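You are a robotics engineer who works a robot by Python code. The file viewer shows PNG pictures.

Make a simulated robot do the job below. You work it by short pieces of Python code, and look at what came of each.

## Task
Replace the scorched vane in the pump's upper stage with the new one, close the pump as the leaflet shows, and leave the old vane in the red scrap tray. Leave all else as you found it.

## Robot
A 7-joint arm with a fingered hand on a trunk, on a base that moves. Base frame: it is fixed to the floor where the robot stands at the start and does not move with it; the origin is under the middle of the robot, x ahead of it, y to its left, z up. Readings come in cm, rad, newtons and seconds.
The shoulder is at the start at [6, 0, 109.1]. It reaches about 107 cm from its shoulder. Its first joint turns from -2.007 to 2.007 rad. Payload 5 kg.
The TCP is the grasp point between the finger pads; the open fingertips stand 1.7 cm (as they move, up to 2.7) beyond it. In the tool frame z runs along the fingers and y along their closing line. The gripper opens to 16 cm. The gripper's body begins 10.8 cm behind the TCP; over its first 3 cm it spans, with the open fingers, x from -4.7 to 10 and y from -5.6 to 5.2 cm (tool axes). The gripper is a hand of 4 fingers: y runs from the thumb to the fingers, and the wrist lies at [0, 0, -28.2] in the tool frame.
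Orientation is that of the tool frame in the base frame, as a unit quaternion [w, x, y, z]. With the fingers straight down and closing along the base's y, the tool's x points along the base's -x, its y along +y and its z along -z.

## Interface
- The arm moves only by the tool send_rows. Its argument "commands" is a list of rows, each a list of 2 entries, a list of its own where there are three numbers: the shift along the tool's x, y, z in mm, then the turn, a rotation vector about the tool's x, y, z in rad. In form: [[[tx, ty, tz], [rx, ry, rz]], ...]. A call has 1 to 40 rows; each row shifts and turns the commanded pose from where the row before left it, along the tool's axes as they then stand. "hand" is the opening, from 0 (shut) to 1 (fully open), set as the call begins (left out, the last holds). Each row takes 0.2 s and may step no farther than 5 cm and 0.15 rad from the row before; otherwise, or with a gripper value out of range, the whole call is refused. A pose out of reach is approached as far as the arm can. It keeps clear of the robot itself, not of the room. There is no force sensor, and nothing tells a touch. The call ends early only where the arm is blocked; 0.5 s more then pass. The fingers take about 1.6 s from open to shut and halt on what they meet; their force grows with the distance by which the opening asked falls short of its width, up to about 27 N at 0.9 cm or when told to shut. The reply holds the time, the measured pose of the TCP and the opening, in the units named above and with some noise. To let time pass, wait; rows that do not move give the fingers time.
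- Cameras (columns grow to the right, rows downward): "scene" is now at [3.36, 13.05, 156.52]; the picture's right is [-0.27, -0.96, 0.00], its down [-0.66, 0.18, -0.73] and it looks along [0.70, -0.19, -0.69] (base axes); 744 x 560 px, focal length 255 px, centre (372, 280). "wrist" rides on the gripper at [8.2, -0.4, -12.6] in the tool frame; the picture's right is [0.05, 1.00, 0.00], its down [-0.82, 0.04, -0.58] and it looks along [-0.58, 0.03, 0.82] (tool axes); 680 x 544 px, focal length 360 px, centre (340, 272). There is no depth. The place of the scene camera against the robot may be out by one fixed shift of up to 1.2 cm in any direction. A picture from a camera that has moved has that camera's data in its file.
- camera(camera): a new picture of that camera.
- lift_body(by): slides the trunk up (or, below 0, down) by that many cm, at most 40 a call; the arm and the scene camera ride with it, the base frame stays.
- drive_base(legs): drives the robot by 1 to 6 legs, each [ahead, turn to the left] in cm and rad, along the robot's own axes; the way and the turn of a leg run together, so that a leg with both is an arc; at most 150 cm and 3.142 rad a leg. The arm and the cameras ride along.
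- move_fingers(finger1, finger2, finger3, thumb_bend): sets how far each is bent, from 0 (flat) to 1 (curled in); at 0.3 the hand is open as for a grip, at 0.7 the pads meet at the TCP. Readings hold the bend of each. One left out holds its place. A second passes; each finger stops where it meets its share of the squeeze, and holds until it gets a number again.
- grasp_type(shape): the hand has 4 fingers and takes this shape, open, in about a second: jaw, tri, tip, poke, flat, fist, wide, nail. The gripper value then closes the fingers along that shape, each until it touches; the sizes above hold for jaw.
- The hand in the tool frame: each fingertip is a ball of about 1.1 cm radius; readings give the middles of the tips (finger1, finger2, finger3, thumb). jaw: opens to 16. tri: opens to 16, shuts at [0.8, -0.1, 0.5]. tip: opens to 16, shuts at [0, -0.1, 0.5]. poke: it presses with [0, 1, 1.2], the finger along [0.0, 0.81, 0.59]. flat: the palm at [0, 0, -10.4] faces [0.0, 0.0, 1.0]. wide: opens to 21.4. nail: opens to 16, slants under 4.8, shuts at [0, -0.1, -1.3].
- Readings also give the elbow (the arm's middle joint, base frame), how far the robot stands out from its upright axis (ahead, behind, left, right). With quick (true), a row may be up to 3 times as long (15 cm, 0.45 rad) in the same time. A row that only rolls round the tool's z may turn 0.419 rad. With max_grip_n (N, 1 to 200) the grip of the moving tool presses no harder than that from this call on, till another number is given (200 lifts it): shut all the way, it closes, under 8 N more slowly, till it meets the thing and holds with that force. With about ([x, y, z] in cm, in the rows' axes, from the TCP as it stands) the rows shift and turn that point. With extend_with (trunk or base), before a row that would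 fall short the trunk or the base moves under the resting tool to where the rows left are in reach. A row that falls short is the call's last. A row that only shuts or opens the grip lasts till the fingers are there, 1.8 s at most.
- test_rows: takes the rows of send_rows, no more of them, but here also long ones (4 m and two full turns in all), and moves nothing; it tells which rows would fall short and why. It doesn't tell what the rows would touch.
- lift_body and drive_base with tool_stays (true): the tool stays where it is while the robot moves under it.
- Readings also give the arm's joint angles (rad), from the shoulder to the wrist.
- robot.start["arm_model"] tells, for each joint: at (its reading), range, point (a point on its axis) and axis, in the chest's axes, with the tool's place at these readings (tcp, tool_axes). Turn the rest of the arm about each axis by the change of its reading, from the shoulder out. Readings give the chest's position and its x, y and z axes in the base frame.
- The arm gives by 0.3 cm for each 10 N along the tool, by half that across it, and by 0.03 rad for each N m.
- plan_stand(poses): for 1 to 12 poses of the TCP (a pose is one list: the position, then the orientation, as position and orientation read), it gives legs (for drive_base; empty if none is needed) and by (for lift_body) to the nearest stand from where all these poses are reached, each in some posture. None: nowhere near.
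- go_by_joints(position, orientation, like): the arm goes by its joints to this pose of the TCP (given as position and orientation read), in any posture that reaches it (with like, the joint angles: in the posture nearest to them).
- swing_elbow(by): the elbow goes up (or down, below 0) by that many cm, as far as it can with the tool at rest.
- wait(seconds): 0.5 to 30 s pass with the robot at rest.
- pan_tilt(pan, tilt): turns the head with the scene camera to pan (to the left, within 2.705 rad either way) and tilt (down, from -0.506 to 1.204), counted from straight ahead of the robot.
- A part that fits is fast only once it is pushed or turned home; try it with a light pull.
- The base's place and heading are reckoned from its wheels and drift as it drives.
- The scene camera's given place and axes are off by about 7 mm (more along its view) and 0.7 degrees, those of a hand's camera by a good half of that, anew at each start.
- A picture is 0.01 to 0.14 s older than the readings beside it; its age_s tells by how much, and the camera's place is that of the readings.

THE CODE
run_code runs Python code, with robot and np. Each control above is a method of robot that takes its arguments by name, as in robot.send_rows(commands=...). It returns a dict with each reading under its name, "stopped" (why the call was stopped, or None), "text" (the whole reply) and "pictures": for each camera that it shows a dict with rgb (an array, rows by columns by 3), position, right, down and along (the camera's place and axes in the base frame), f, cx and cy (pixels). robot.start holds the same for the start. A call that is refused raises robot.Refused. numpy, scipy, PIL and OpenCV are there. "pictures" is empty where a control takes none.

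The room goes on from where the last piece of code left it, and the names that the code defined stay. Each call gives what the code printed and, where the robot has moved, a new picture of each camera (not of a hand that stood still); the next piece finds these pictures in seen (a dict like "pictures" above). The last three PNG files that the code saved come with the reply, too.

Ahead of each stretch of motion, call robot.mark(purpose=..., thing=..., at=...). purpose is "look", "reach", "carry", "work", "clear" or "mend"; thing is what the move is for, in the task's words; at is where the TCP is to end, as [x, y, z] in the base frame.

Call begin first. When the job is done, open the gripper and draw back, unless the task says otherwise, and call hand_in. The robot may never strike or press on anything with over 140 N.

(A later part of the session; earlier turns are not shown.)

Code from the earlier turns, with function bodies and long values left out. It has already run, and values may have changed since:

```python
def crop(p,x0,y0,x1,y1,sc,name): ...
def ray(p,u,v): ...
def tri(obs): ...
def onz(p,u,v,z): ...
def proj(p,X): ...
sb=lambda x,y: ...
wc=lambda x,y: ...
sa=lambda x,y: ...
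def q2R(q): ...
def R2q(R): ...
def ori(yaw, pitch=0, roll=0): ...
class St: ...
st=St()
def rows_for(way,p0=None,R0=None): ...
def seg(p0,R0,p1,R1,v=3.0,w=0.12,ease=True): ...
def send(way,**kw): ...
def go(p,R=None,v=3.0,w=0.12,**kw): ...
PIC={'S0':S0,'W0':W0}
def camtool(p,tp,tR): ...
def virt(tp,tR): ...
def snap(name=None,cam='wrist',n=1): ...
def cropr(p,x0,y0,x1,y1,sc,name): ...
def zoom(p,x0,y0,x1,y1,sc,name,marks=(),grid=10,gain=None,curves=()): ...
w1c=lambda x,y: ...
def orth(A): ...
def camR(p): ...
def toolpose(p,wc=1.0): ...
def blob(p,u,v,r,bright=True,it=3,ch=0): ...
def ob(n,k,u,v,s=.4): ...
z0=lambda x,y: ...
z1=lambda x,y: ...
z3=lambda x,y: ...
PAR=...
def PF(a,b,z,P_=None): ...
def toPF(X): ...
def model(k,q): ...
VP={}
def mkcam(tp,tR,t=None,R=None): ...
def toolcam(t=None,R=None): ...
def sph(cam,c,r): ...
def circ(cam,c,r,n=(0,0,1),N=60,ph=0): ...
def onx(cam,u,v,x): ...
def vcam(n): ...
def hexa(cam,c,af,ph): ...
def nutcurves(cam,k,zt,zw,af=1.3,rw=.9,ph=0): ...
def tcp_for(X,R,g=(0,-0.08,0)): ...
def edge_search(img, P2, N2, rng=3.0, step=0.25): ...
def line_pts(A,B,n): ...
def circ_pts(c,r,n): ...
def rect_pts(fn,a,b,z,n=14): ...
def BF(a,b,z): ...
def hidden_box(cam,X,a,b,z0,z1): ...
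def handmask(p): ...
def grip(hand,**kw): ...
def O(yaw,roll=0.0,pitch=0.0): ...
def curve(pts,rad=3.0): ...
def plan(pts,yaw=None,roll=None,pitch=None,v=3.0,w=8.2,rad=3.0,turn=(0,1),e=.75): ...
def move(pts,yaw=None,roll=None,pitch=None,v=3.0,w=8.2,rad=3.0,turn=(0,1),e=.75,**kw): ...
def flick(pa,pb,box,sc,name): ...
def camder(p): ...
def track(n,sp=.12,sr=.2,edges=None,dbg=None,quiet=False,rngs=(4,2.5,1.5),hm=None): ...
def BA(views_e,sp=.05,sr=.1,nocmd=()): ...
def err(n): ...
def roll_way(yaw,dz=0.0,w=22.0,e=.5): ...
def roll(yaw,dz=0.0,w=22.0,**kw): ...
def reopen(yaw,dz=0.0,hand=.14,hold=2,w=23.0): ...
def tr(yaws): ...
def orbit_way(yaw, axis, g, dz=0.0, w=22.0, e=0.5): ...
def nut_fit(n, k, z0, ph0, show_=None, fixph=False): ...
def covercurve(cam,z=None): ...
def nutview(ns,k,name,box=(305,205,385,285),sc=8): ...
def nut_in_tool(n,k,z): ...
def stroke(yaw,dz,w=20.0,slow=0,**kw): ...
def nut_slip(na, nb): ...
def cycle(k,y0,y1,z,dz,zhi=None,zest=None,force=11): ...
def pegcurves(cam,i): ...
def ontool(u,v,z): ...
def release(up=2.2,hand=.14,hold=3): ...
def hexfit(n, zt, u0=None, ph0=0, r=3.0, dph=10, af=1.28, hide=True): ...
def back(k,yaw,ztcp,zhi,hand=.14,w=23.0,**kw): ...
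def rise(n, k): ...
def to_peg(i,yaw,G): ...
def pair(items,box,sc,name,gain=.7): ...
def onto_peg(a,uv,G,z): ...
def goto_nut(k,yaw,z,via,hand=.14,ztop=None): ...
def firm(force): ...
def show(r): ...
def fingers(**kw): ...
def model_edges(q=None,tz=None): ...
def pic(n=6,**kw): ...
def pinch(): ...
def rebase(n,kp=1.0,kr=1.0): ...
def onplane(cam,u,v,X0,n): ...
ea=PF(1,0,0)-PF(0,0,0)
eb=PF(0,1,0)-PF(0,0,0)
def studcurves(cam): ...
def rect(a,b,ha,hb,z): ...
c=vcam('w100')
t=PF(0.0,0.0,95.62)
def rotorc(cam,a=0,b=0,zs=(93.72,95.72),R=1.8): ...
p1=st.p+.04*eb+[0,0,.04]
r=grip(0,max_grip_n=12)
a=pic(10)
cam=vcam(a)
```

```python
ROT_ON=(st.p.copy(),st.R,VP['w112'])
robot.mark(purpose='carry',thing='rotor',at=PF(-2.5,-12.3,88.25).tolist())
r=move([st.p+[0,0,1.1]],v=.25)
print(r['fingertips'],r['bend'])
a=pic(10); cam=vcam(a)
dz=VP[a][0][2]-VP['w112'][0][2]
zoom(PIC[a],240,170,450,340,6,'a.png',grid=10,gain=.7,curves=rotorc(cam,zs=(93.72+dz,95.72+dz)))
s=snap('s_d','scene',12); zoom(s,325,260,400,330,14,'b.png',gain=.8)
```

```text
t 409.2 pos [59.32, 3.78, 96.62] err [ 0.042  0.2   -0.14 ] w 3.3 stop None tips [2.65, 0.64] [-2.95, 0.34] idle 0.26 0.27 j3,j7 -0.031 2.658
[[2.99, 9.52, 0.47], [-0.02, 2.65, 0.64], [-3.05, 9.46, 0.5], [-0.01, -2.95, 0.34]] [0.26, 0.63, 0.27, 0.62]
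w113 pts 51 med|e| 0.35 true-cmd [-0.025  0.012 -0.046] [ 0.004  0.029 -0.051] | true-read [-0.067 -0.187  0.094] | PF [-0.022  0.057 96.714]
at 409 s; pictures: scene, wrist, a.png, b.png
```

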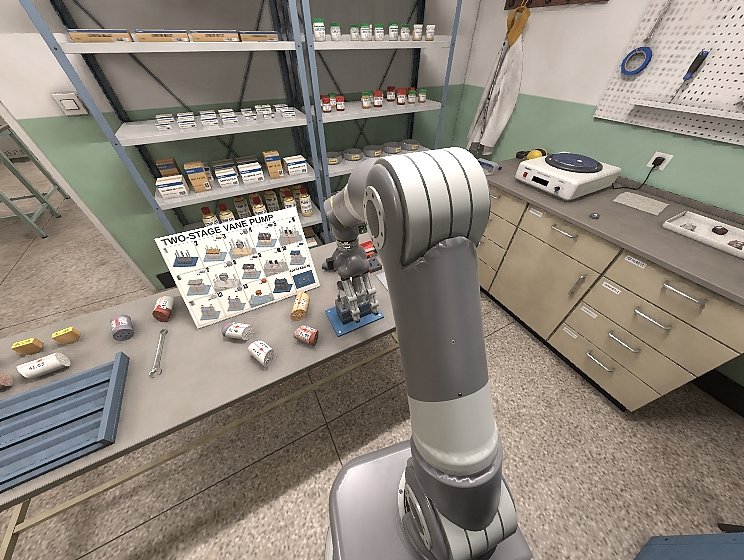

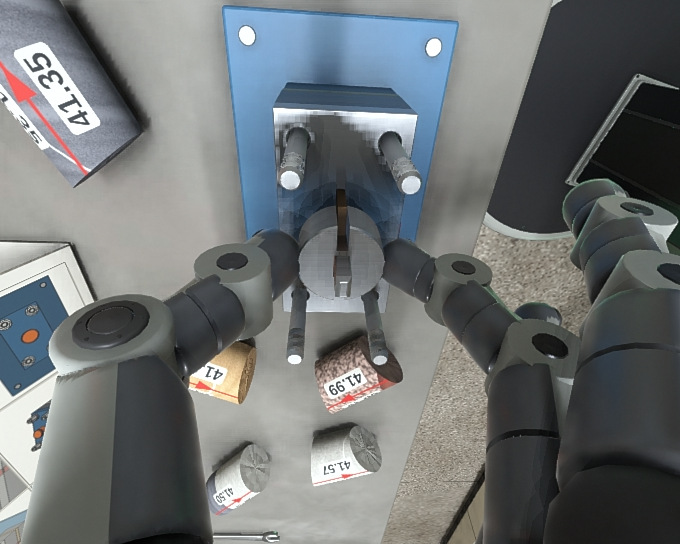

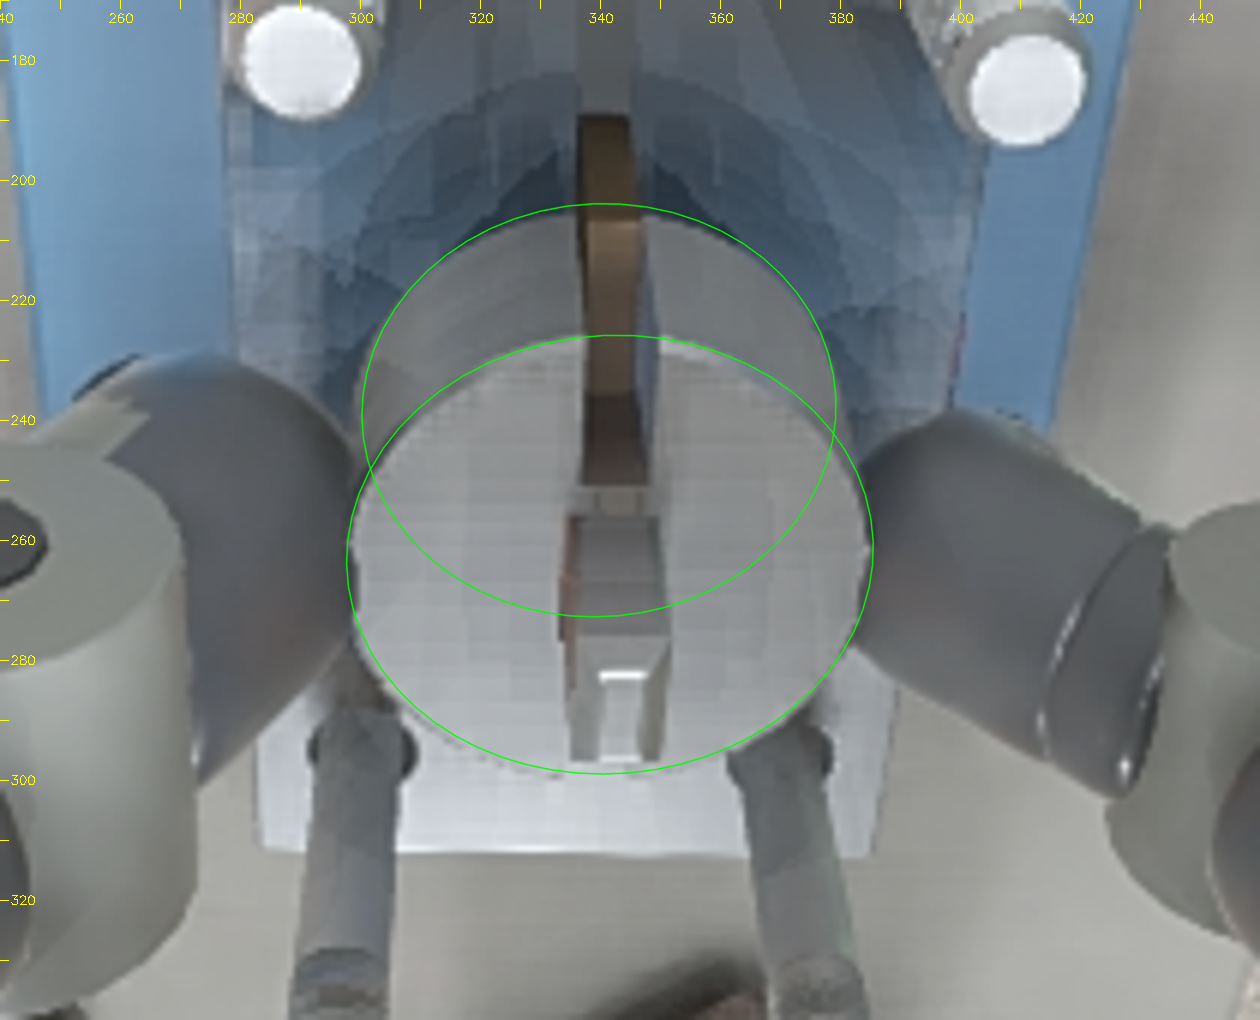

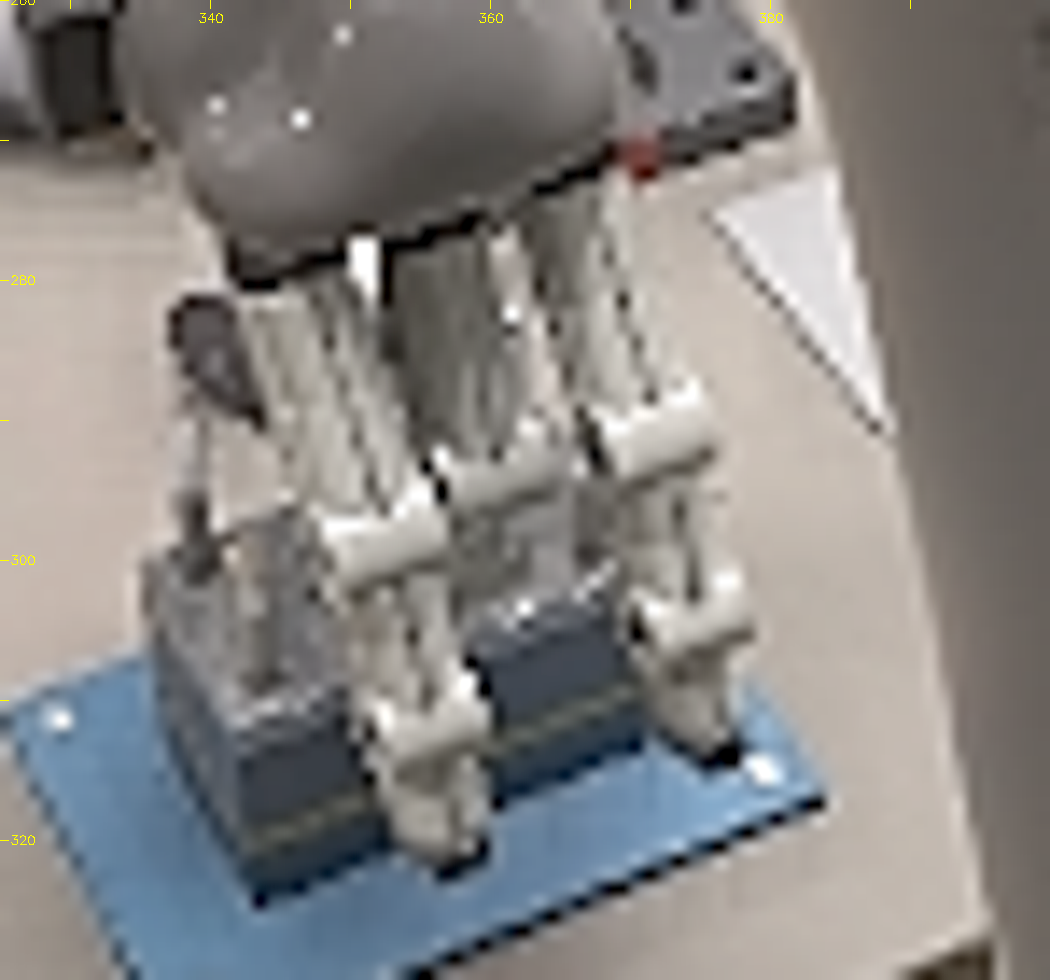

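```python
r=move([st.p+[0,0,1.5]-.02*eb],v=.25)
a=pic(10); cam=vcam(a)
dz=VP[a][0][2]-VP['w112'][0][2]
zoom(PIC[a],240,150,450,320,6,'a.png',grid=10,gain=.7,curves=rotorc(cam,zs=(93.72+dz,95.72+dz)))
s=snap('s_e','scene',12); zoom(s,325,260,400,330,14,'b.png',gain=.8)
```

```text
t 411.4 pos [59.19, 3.67, 98.15] err [-0.092  0.109 -0.11 ] w 3.3 stop None tips [2.65, 0.64] [-2.95, 0.34] idle 0.26 0.27 j3,j7 -0.035 2.644
w114 pts 52 med|e| 0.32 true-cmd [-0.037  0.023 -0.049] [ 0.056 -0.014 -0.051] | true-read [ 0.055 -0.086  0.061] | PF [-0.032  0.05  98.211]
at 411 s; pictures: scene, wrist, a.png, b.png
```

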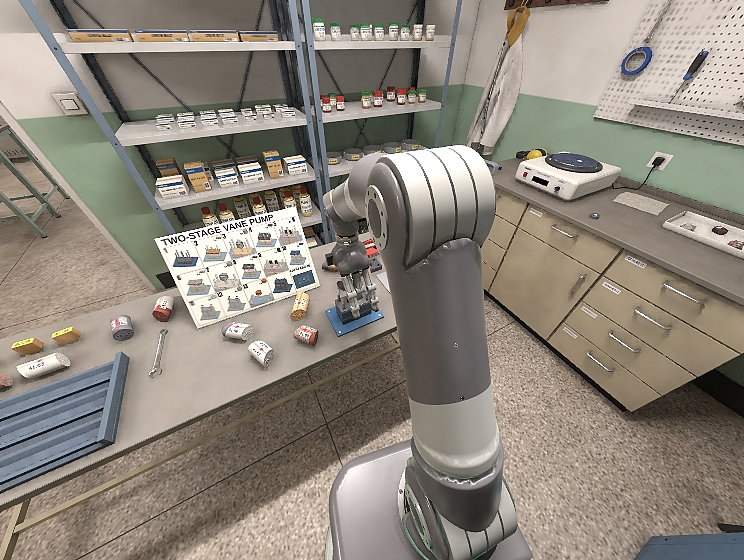

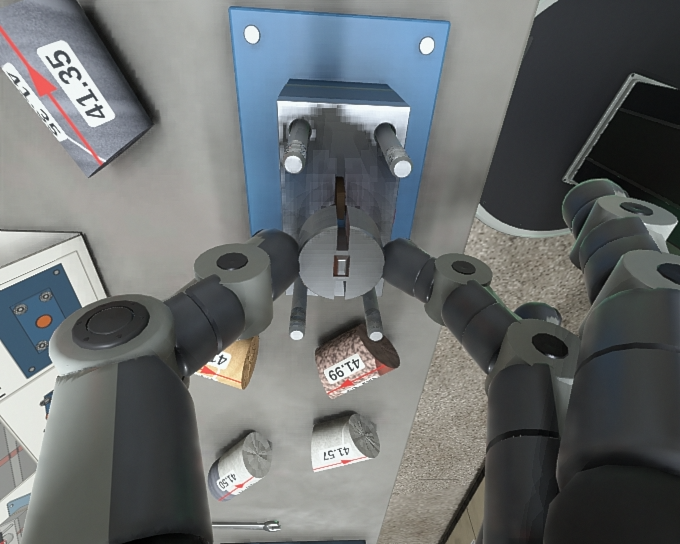

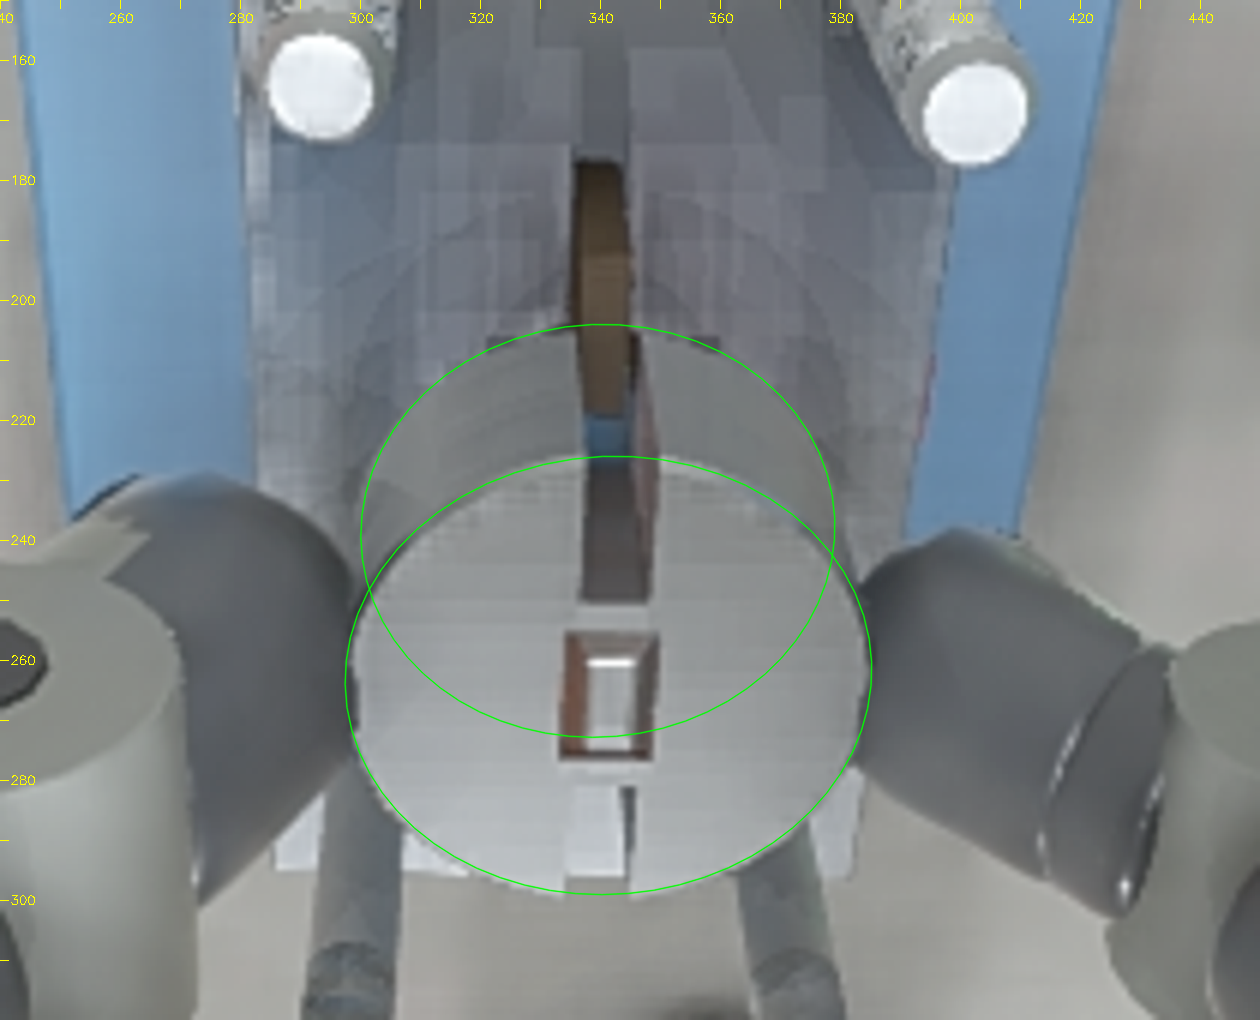

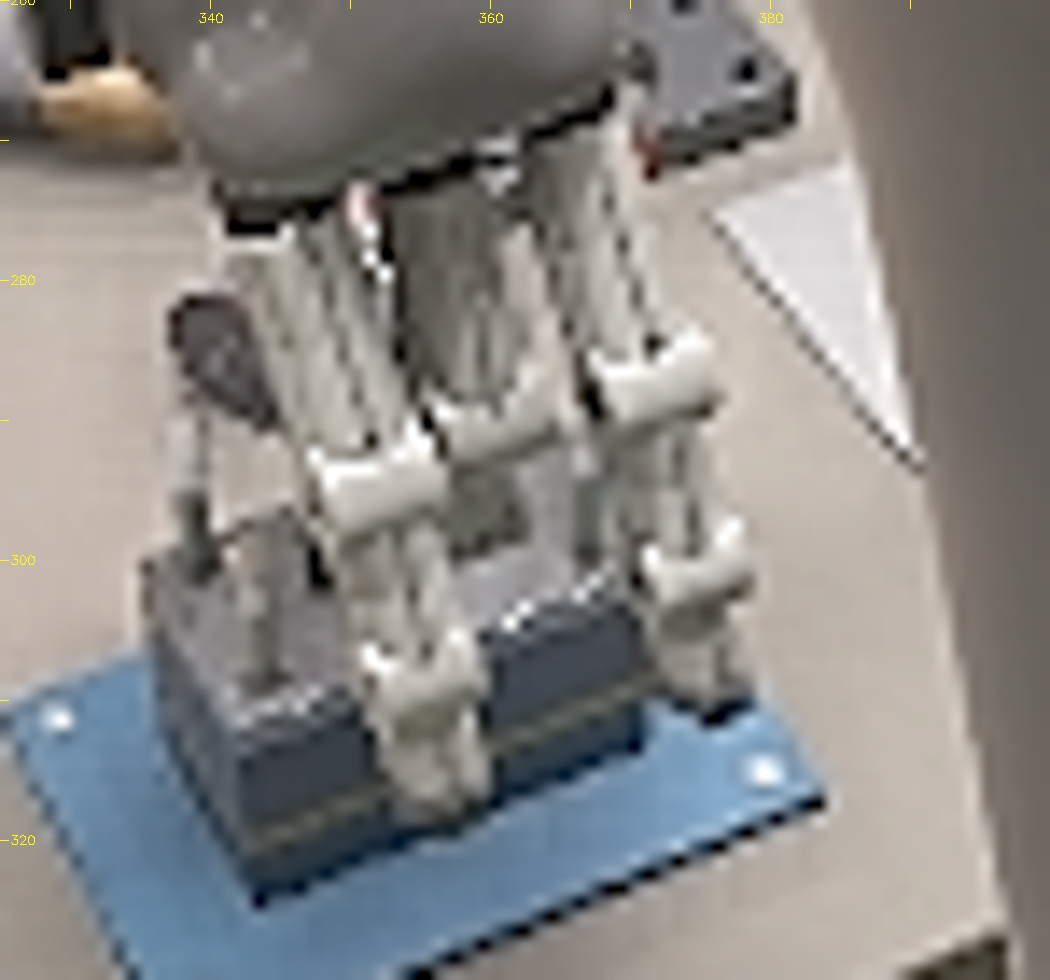

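```python
ROT_UP=(st.p.copy(),st.R,VP['w114'])
p0=st.p.copy()
way1=[(p0+[0,0,z],st.R) for z in(.25,.7,1.3,2.0,2.8)]
st.p=way1[-1][0].copy()
way2,ang=plan([p0+[0,0,4.8],PF(-2.5,-12.3,102.5),PF(-2.5,-12.3,88.75)],v=2.4,rad=3.0,e=.85)
st.p=p0
r=send(way1+way2)
a=pic(8)
zoom(PIC[a],140,100,540,460,3,'a.png',grid=20,gain=.8)
flick(PIC['w114'],PIC[a],(270,190,420,320),7,'b.png')
```

```text
t 416.0 pos [59.45, -8.99, 88.6] err [ 0.019  0.019 -0.15 ] w 3.3 stop None tips [2.65, 0.64] [-2.95, 0.34] idle 0.26 0.27 j3,j7 -0.091 2.463
w115 pts 61 med|e| 0.26 true-cmd [-0.011  0.014 -0.034] [0.156 0.012 0.001] | true-read [-0.03  -0.006  0.116] | PF [ -2.508 -12.284  88.716]
at 416 s; pictures: scene, wrist, a.png, b.png
```

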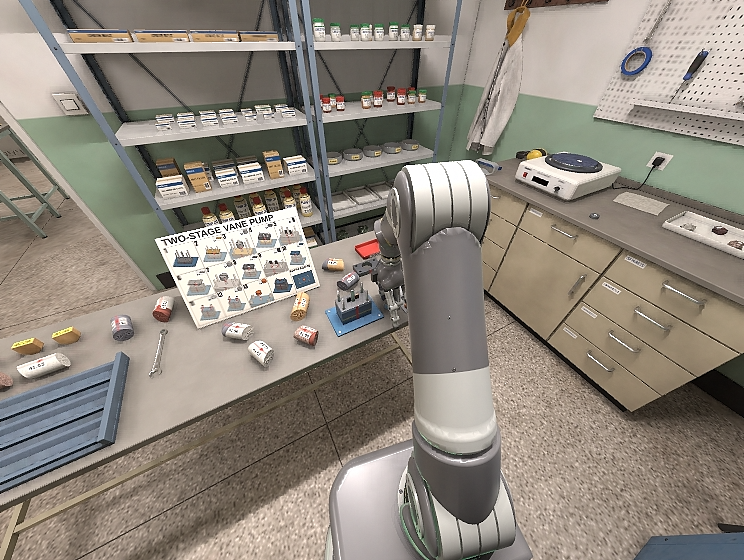

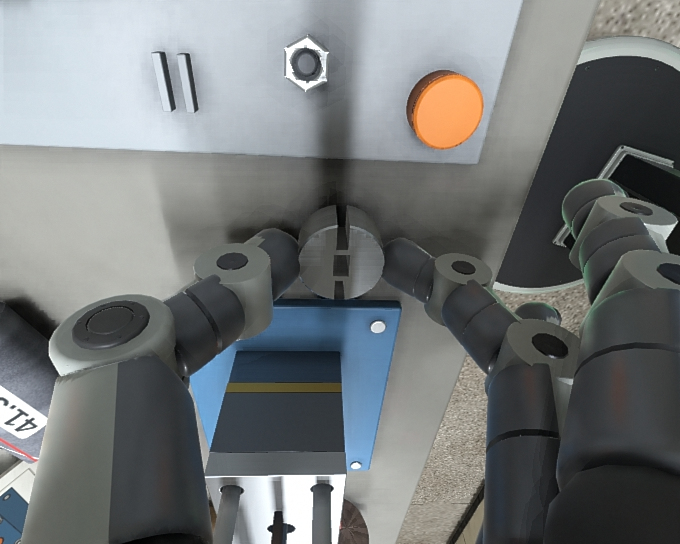

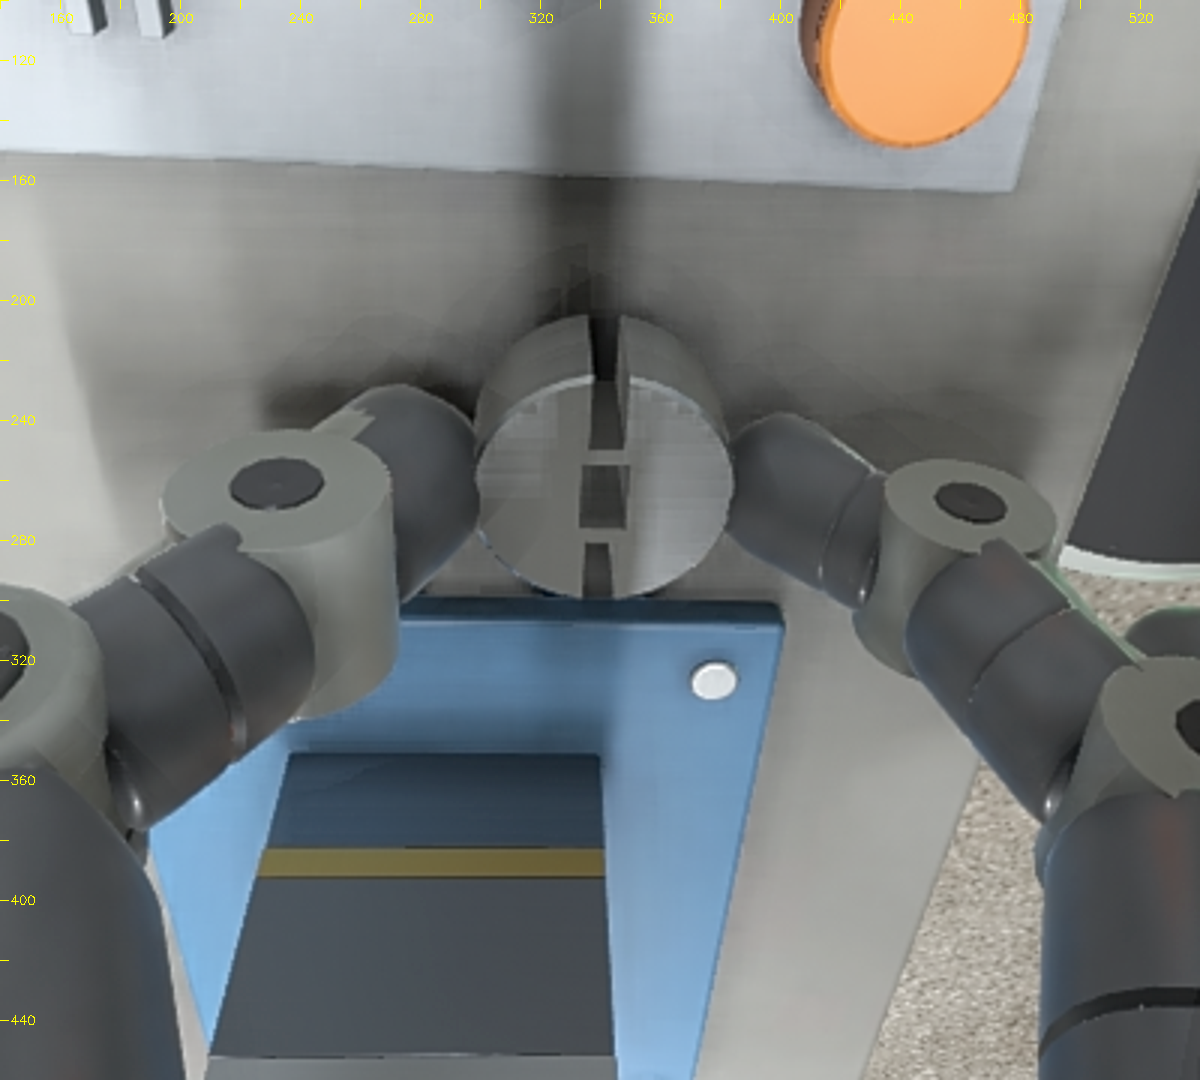

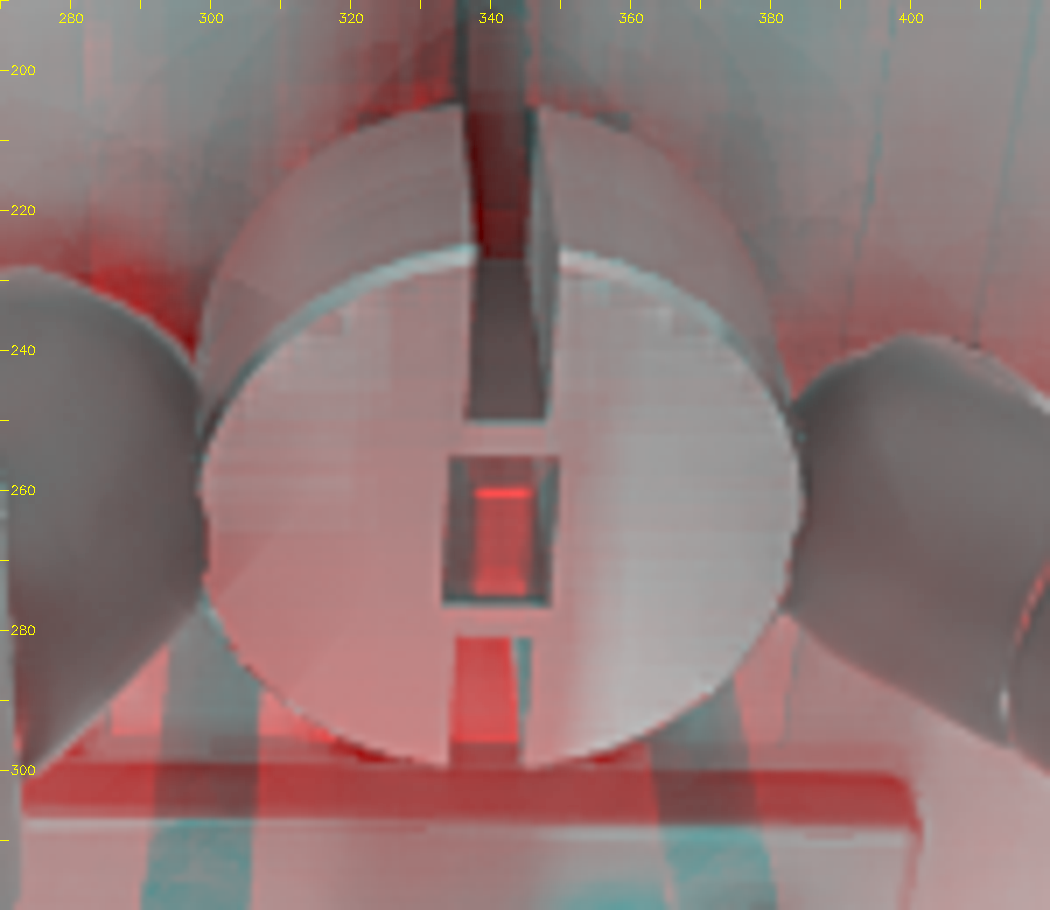

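```python
r=move([st.p+[0,0,-.52]],v=.25)
ROT_SET=(st.p.copy(),st.R)
robot.mark(purpose='clear',thing='rotor',at=(st.p+[0,0,3]).tolist())
p0=st.p.copy()
r=send([(p0+[0,0,z],st.R) for z in(0,0,0,.1,.7,1.8,3.2)],hand=4.6/16)
a=pic(6); zoom(PIC[a],240,120,450,300,5,'b.png',grid=10,gain=.7)
t=PF(0.05,-1.55,95.72)
robot.mark(purpose='reach',thing='scorched vane',at=t.tolist())
r=move([PF(-2.5,-12.3,99.5),PF(-1.2,-7,102.3),PF(0.05,-1.55,101.5),t],roll=5,turn=(.1,.7),v=2.2,rad=2.5,e=.9,hand=1.15/16)
print(r['fingertips'],r['bend'])
a=pic(10); cam=vcam(a)
zoom(PIC[a],280,190,410,340,8,'a.png',grid=10,gain=.6)
```

```text
t 416.8 pos [59.46, -8.85, 88.1] err [ 0.029  0.159 -0.13 ] w 3.3 stop None tips [2.65, 0.64] [-2.95, 0.34] idle 0.26 0.27 j3,j7 -0.091 2.464
t 419.5 pos [59.53, -8.89, 91.31] err [ 0.099  0.119 -0.12 ] w 4.55 stop None tips [3.32, 0.68] [-3.58, 0.42] idle 0.02 0.03 j3,j7 -0.101 2.442
w116 pts 66 med|e| 0.24 true-cmd [ 0.032  0.109 -0.016] [0.134 0.099 0.044] | true-read [-0.067 -0.01   0.104] | PF [ -2.445 -12.2    91.414]
t 423.0 pos [59.59, 2.29, 95.66] err [-0.071  0.253 -0.06 ] w 1.24 stop None tips [1.59, 0.66] [-1.87, 0.4] idle 0.02 0.02 j3,j7 -0.066 2.611
[[2.99, 12.37, -1.51], [0.04, 1.59, 0.66], [-2.99, 12.38, -1.52], [0.03, -1.87, 0.4]] [0.02, 0.67, 0.02, 0.67]
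w117 pts 49 med|e| 0.28 true-cmd [-0.045  0.095 -0.024] [-0.095 -0.036 -0.005] | true-read [ 0.026 -0.158  0.036] | PF [ 0.026 -1.447 95.696]
at 423 s; pictures: scene, wrist, b.png, a.png
```

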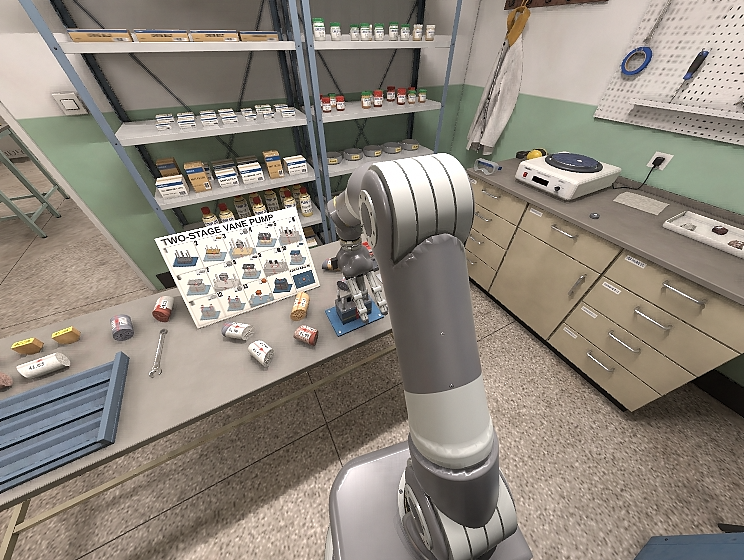

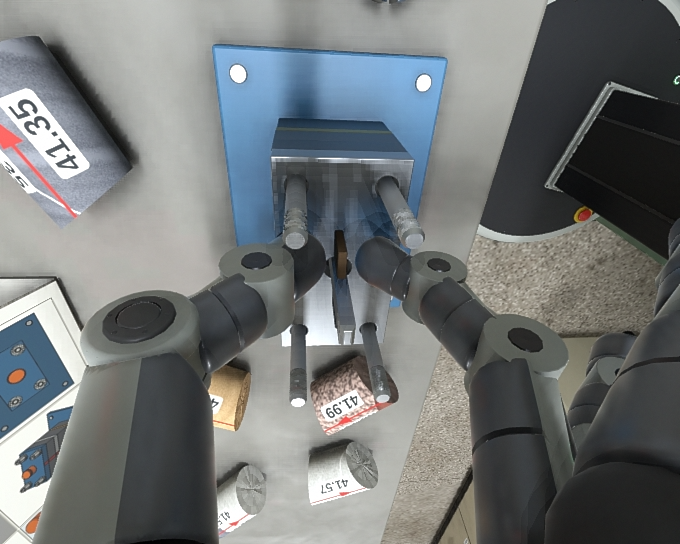

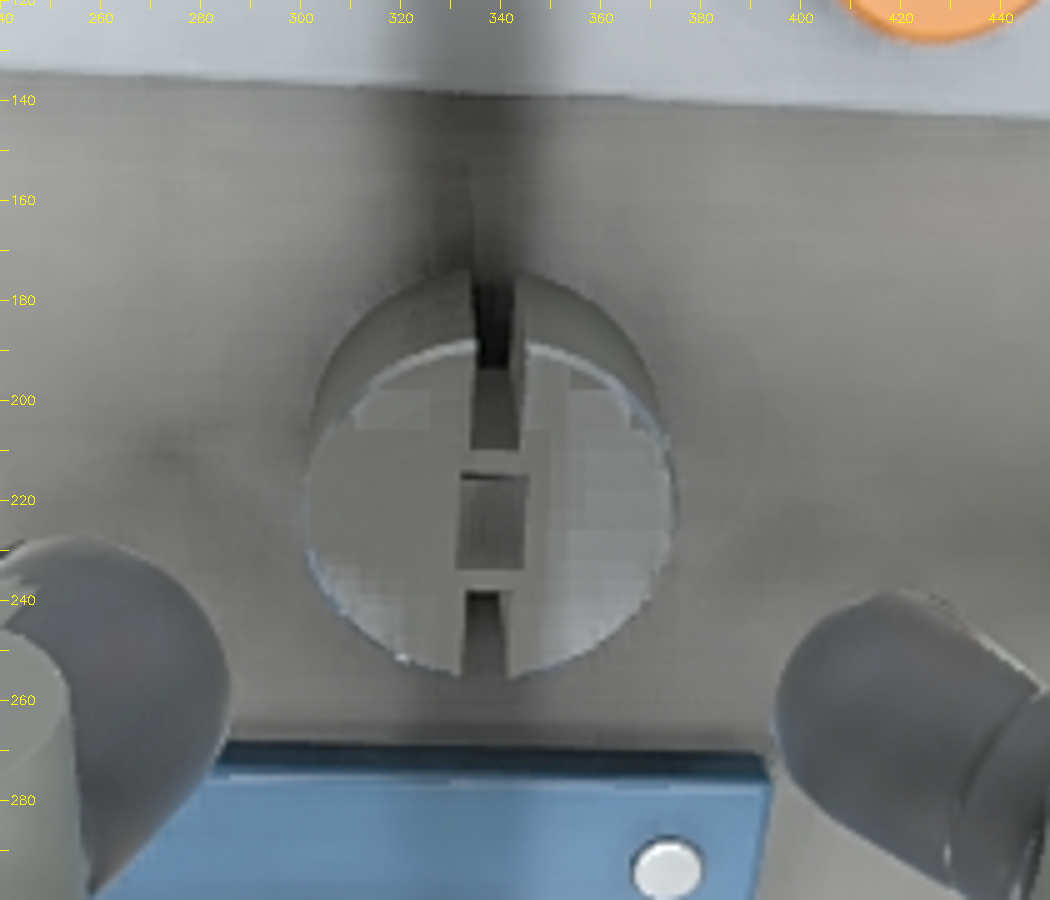

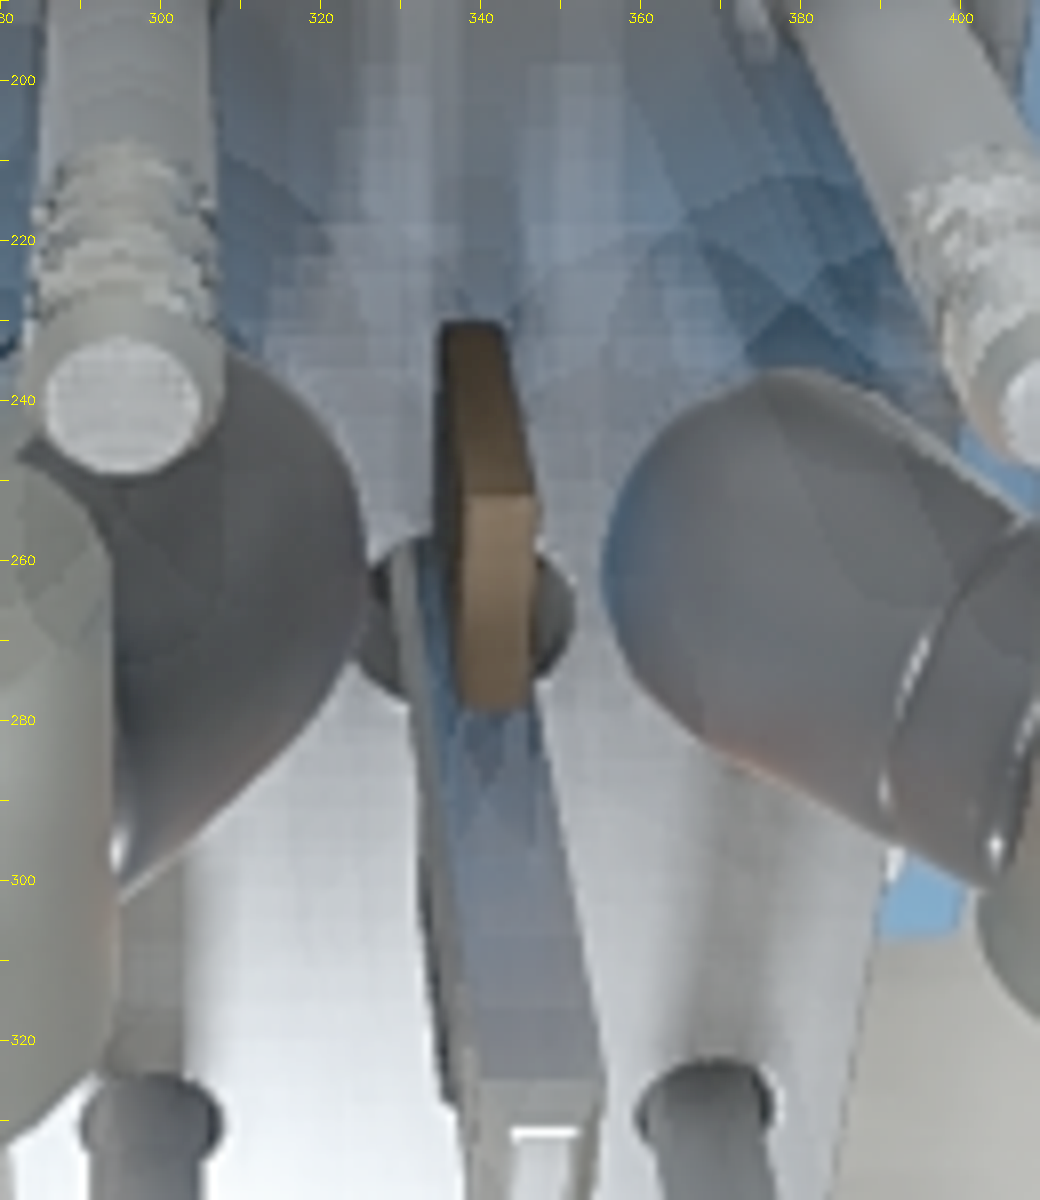

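```python
r=grip(0,max_grip_n=4)
print(r['fingertips'],r['bend'])
a=pic(10); cam=vcam(a)
def vanebox(cam,c,Rv=None,L=1.28,T=.35,H=1.9):
    # c: centre of the bottom face (world); Rv: vane axes (a,b,z) in world
    M=np.c_[ea,eb,[0,0,1]] if Rv is None else Rv
    P=lambda i,j,k:c+M@np.array([i*T/2,j*L/2,k*H])
    cs=[[P(-1,-1,k),P(1,-1,k),P(1,1,k),P(-1,1,k),P(-1,-1,k)] for k in(0,1)]+[[P(i,j,0),P(i,j,1)] for i in(-1,1) for j in(-1,1)]
    return [proj(cam,np.array(x)) for x in cs]
pair([(PIC['w117'],vanebox(vcam('w117'),PF(.04,-1.4,93.72))),(PIC[a],[])],(310,215,375,300),10,'a.png')
```

```text
t 424.3 pos [59.58, 2.29, 95.61] err [-0.081  0.253 -0.11 ] w 0.06 stop None tips [1.02, 0.62] [-1.31, 0.37] idle 0.11 0.11 j3,j7 -0.066 2.613
[[3.02, 11.43, -0.68], [0.02, 1.02, 0.62], [-2.99, 11.37, -0.74], [-0.06, -1.31, 0.37]] [0.11, 0.7, 0.11, 0.69]
w118 pts 49 med|e| 0.33 true-cmd [-0.056  0.099 -0.079] [-0.087 -0.114  0.034] | true-read [ 0.025 -0.155  0.031] | PF [ 0.016 -1.442 95.641]
at 424 s; pictures: scene, wrist, a.png
```

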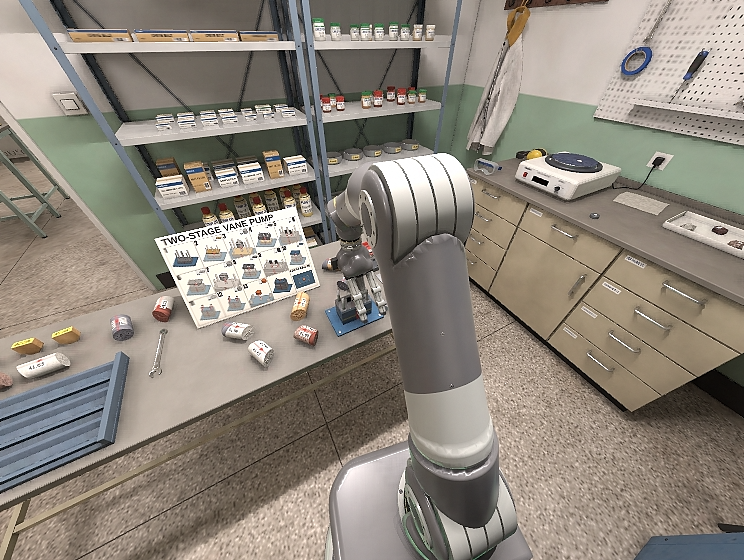

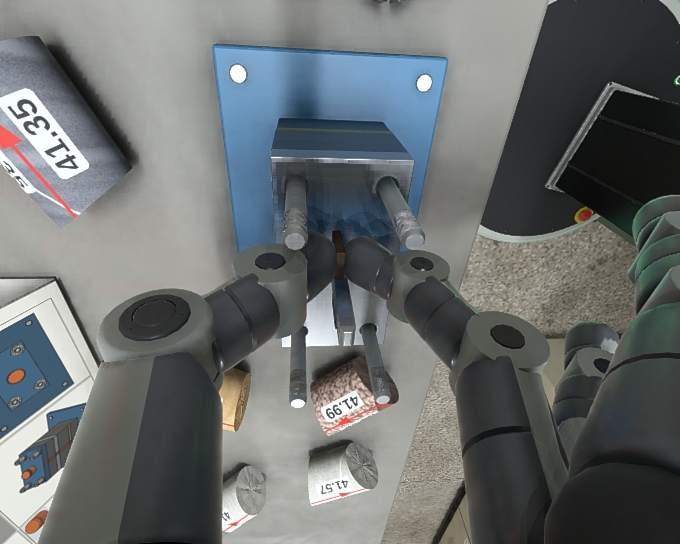

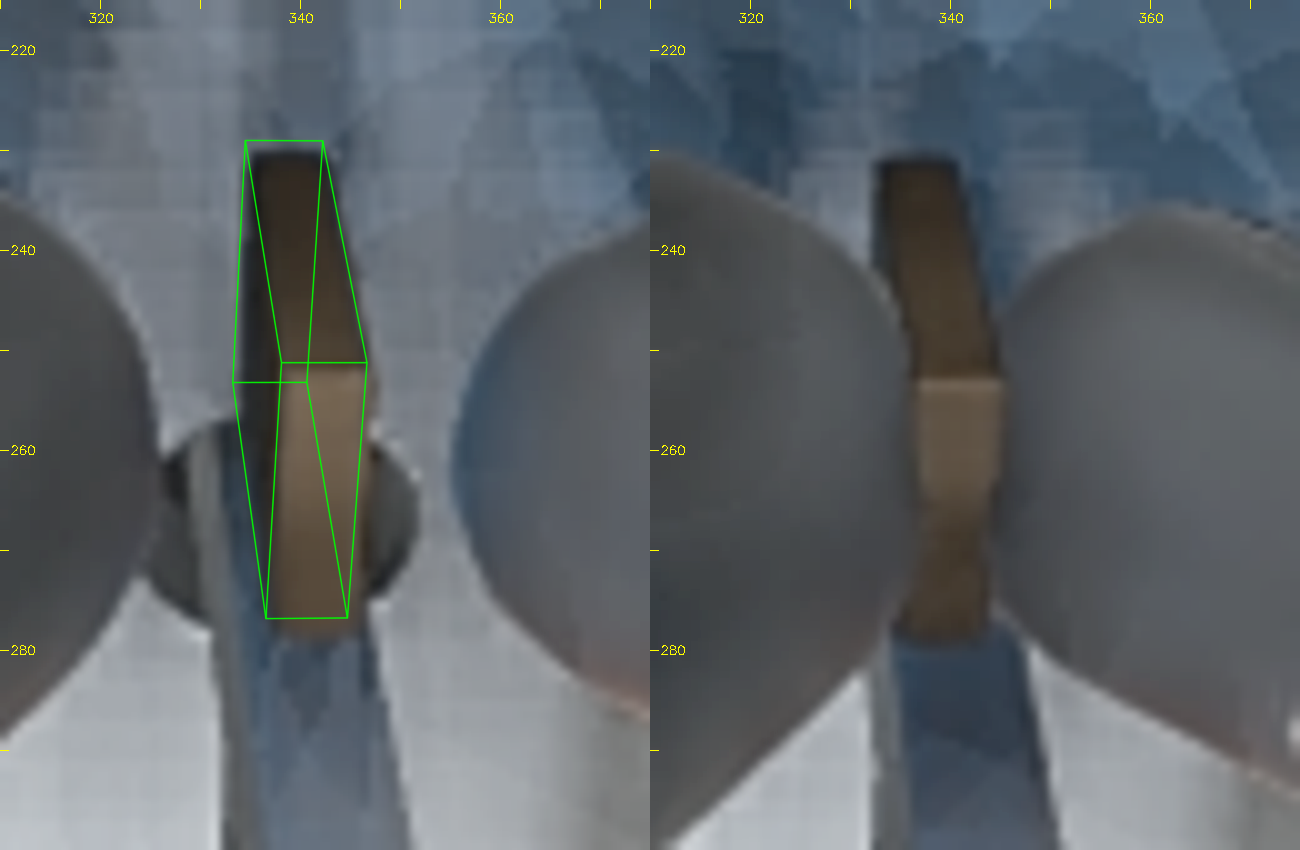

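```python
VANE_G=('w117','w118')
tg=PF(31.0,-21.8,89.5)
for yaw,roll in((-100,26),(-100,30),(-100,34)):
    way,ang=plan([st.p+[0,0,7.5],PF(28,-20,100),tg],yaw=yaw,roll=roll,turn=(.2,.85),v=2.6,rad=5)
    r=robot.test_rows(commands=rows_for(way[:40])); print(yaw,roll,len(way),r['text'][:400])
    R=O(yaw,roll); w=tg+R.apply([0,0,-28.2]); print('  wrist dist',np.linalg.norm(w-[6,0,109.1]))
    for nm,q,rr in(('thumb',(0,-1.3,.4),1.3),('dip',(0,-3.8,-1.4),1.3),('mcp',(0,-6.5,-5.5),1.6),('f',(0,1.1,.6),1.1),('vane',(0,0,1.92),0)):
        x=toPF(tg+R.apply(q)); print('   ',nm,x,'bottom %.2f'%(x[2]-rr))
cam=vcam('w118')
for nm,uv,x in(('tdip',(270,261),1.35),('tmcp',(149,316),1.6),('fdip',(422,264),1.1),('fpip',(505,336),1.2)):
    print(nm,onplane(toolcam(),*uv,np.array([x,0,0.]),np.array([1.,0,0])))
```

```text
-100 26 37 every row is in reach
fingertips at the last pose, as now bent (base frame): [[104.0, -7.7, 95.1], [95.3, -11.0, 89.4], [104.2, -13.7, 95.1], [93.2, -11.1, 88.5]]
  wrist dist 76.93832409456469
    thumb [ 30.022 -21.627  88.571] bottom 87.27
    dip [ 27.033 -21.097  89.093] bottom 87.79
    mcp [ 22.873 -20.359  91.594] bottom 89.99
    f [ 32.232 -22.018  89.443] bottom 88.34
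    vane [ 31.829 -21.947  87.774] bottom 87.77
-100 30 37 every row is in reach
fingertips at the last pose, as now bent (base frame): [[103.6, -7.7, 95.8], [95.4, -11.0, 89.5], [103.8, -13.7, 95.8], [93.3, -11.1, 88.5]]
  wrist dist 75.17222834315123
    thumb [ 30.088 -21.638  88.504] bottom 87.20
    dip [ 27.07  -21.103  88.812] bottom 87.51
    mcp [ 22.749 -20.337  91.013] bottom 89.41
    f [ 32.233 -22.019  89.53 ] bottom 88.43
    vane [ 31.945 -21.968  87.837] bottom 87.84
-100 34 37 every row is in reach
fingertips at the last pose, as now bent (base frame): [[103.1, -7.7, 96.4], [95.3, -11.0, 89.5], [103.3, -13.7, 96.4], [93.3, -11.1, 88.4]]
  wrist dist 73.47745455674115
    thumb [ 30.159 -21.651  88.441] bottom 87.14
    dip [ 27.127 -21.113  88.536] bottom 87.24
    mcp [ 22.666 -20.323  90.425] bottom 88.82
    f [ 32.228 -22.018  89.618] bottom 88.52
    vane [ 32.057 -21.987  87.908] bottom 87.91
tdip [ 1.35  -2.583 -2.021]
tmcp [ 1.6   -5.242 -5.276]
fdip [ 1.1    2.873 -1.39 ]
fpip [ 1.2    4.523 -5.094]
at 424 s; pictures: scene, wrist
```

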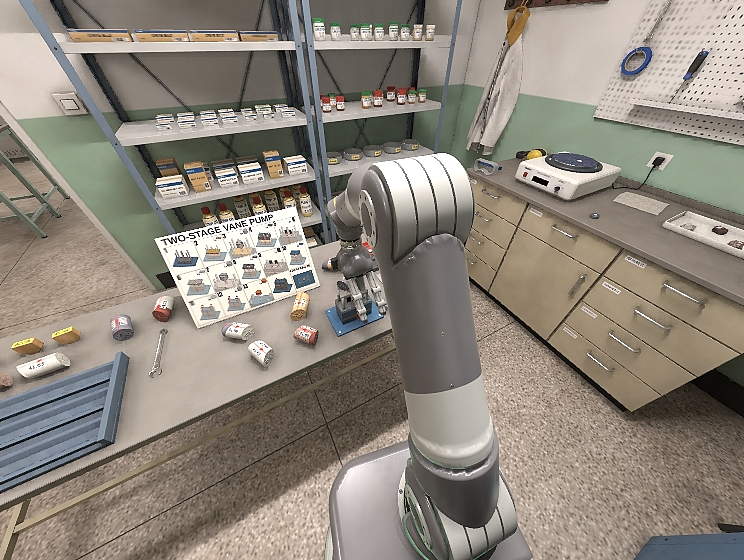

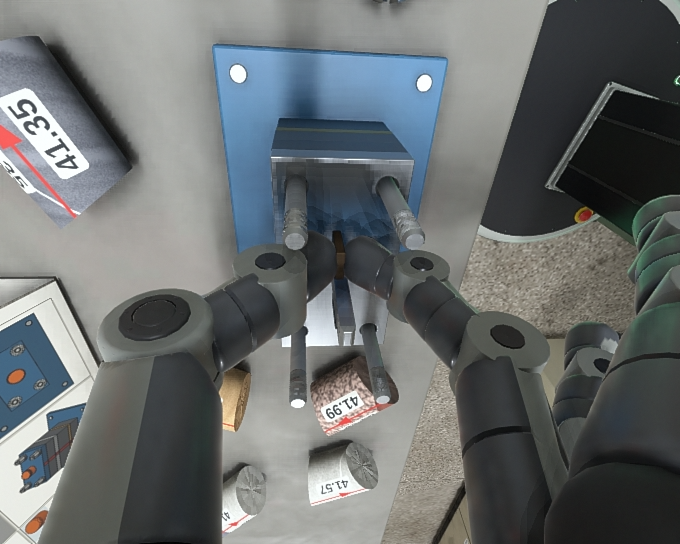

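```python
tg=PF(30.5,-21.8,89.35)
robot.mark(purpose='carry',thing='scorched vane',at=tg.tolist())
r=move([st.p+[0,0,5.4]-.5*eb],v=1.0)
print(r['fingertips'],r['bend'])
a=pic(10); cam=vcam(a)
pair([(PIC['w118'],[]),(PIC[a],[])],(305,170,375,300),8,'a.png')
s=snap('s_f','scene',12); zoom(s,325,260,400,330,14,'b.png',gain=.8)
```

```text
t 426.4 pos [59.7, 1.65, 101.13] err [-0.066  0.102  0.01 ] w 0.0 stop None tips [1.0, 0.73] [-1.31, 0.37] idle 0.19 0.19 j3,j7 -0.08 2.548
[[3.03, 10.45, 0.01], [-0.03, 1.0, 0.73], [-2.97, 10.59, 0.04], [-0.06, -1.31, 0.37]] [0.19, 0.7, 0.19, 0.7]
w119 pts 52 med|e| 0.19 true-cmd [ 0.005  0.076 -0.003] [-0.106 -0.129 -0.1  ] | true-read [ 0.072 -0.026 -0.013] | PF [  0.071  -1.977 101.117]
at 426 s; pictures: scene, wrist, a.png, b.png
```

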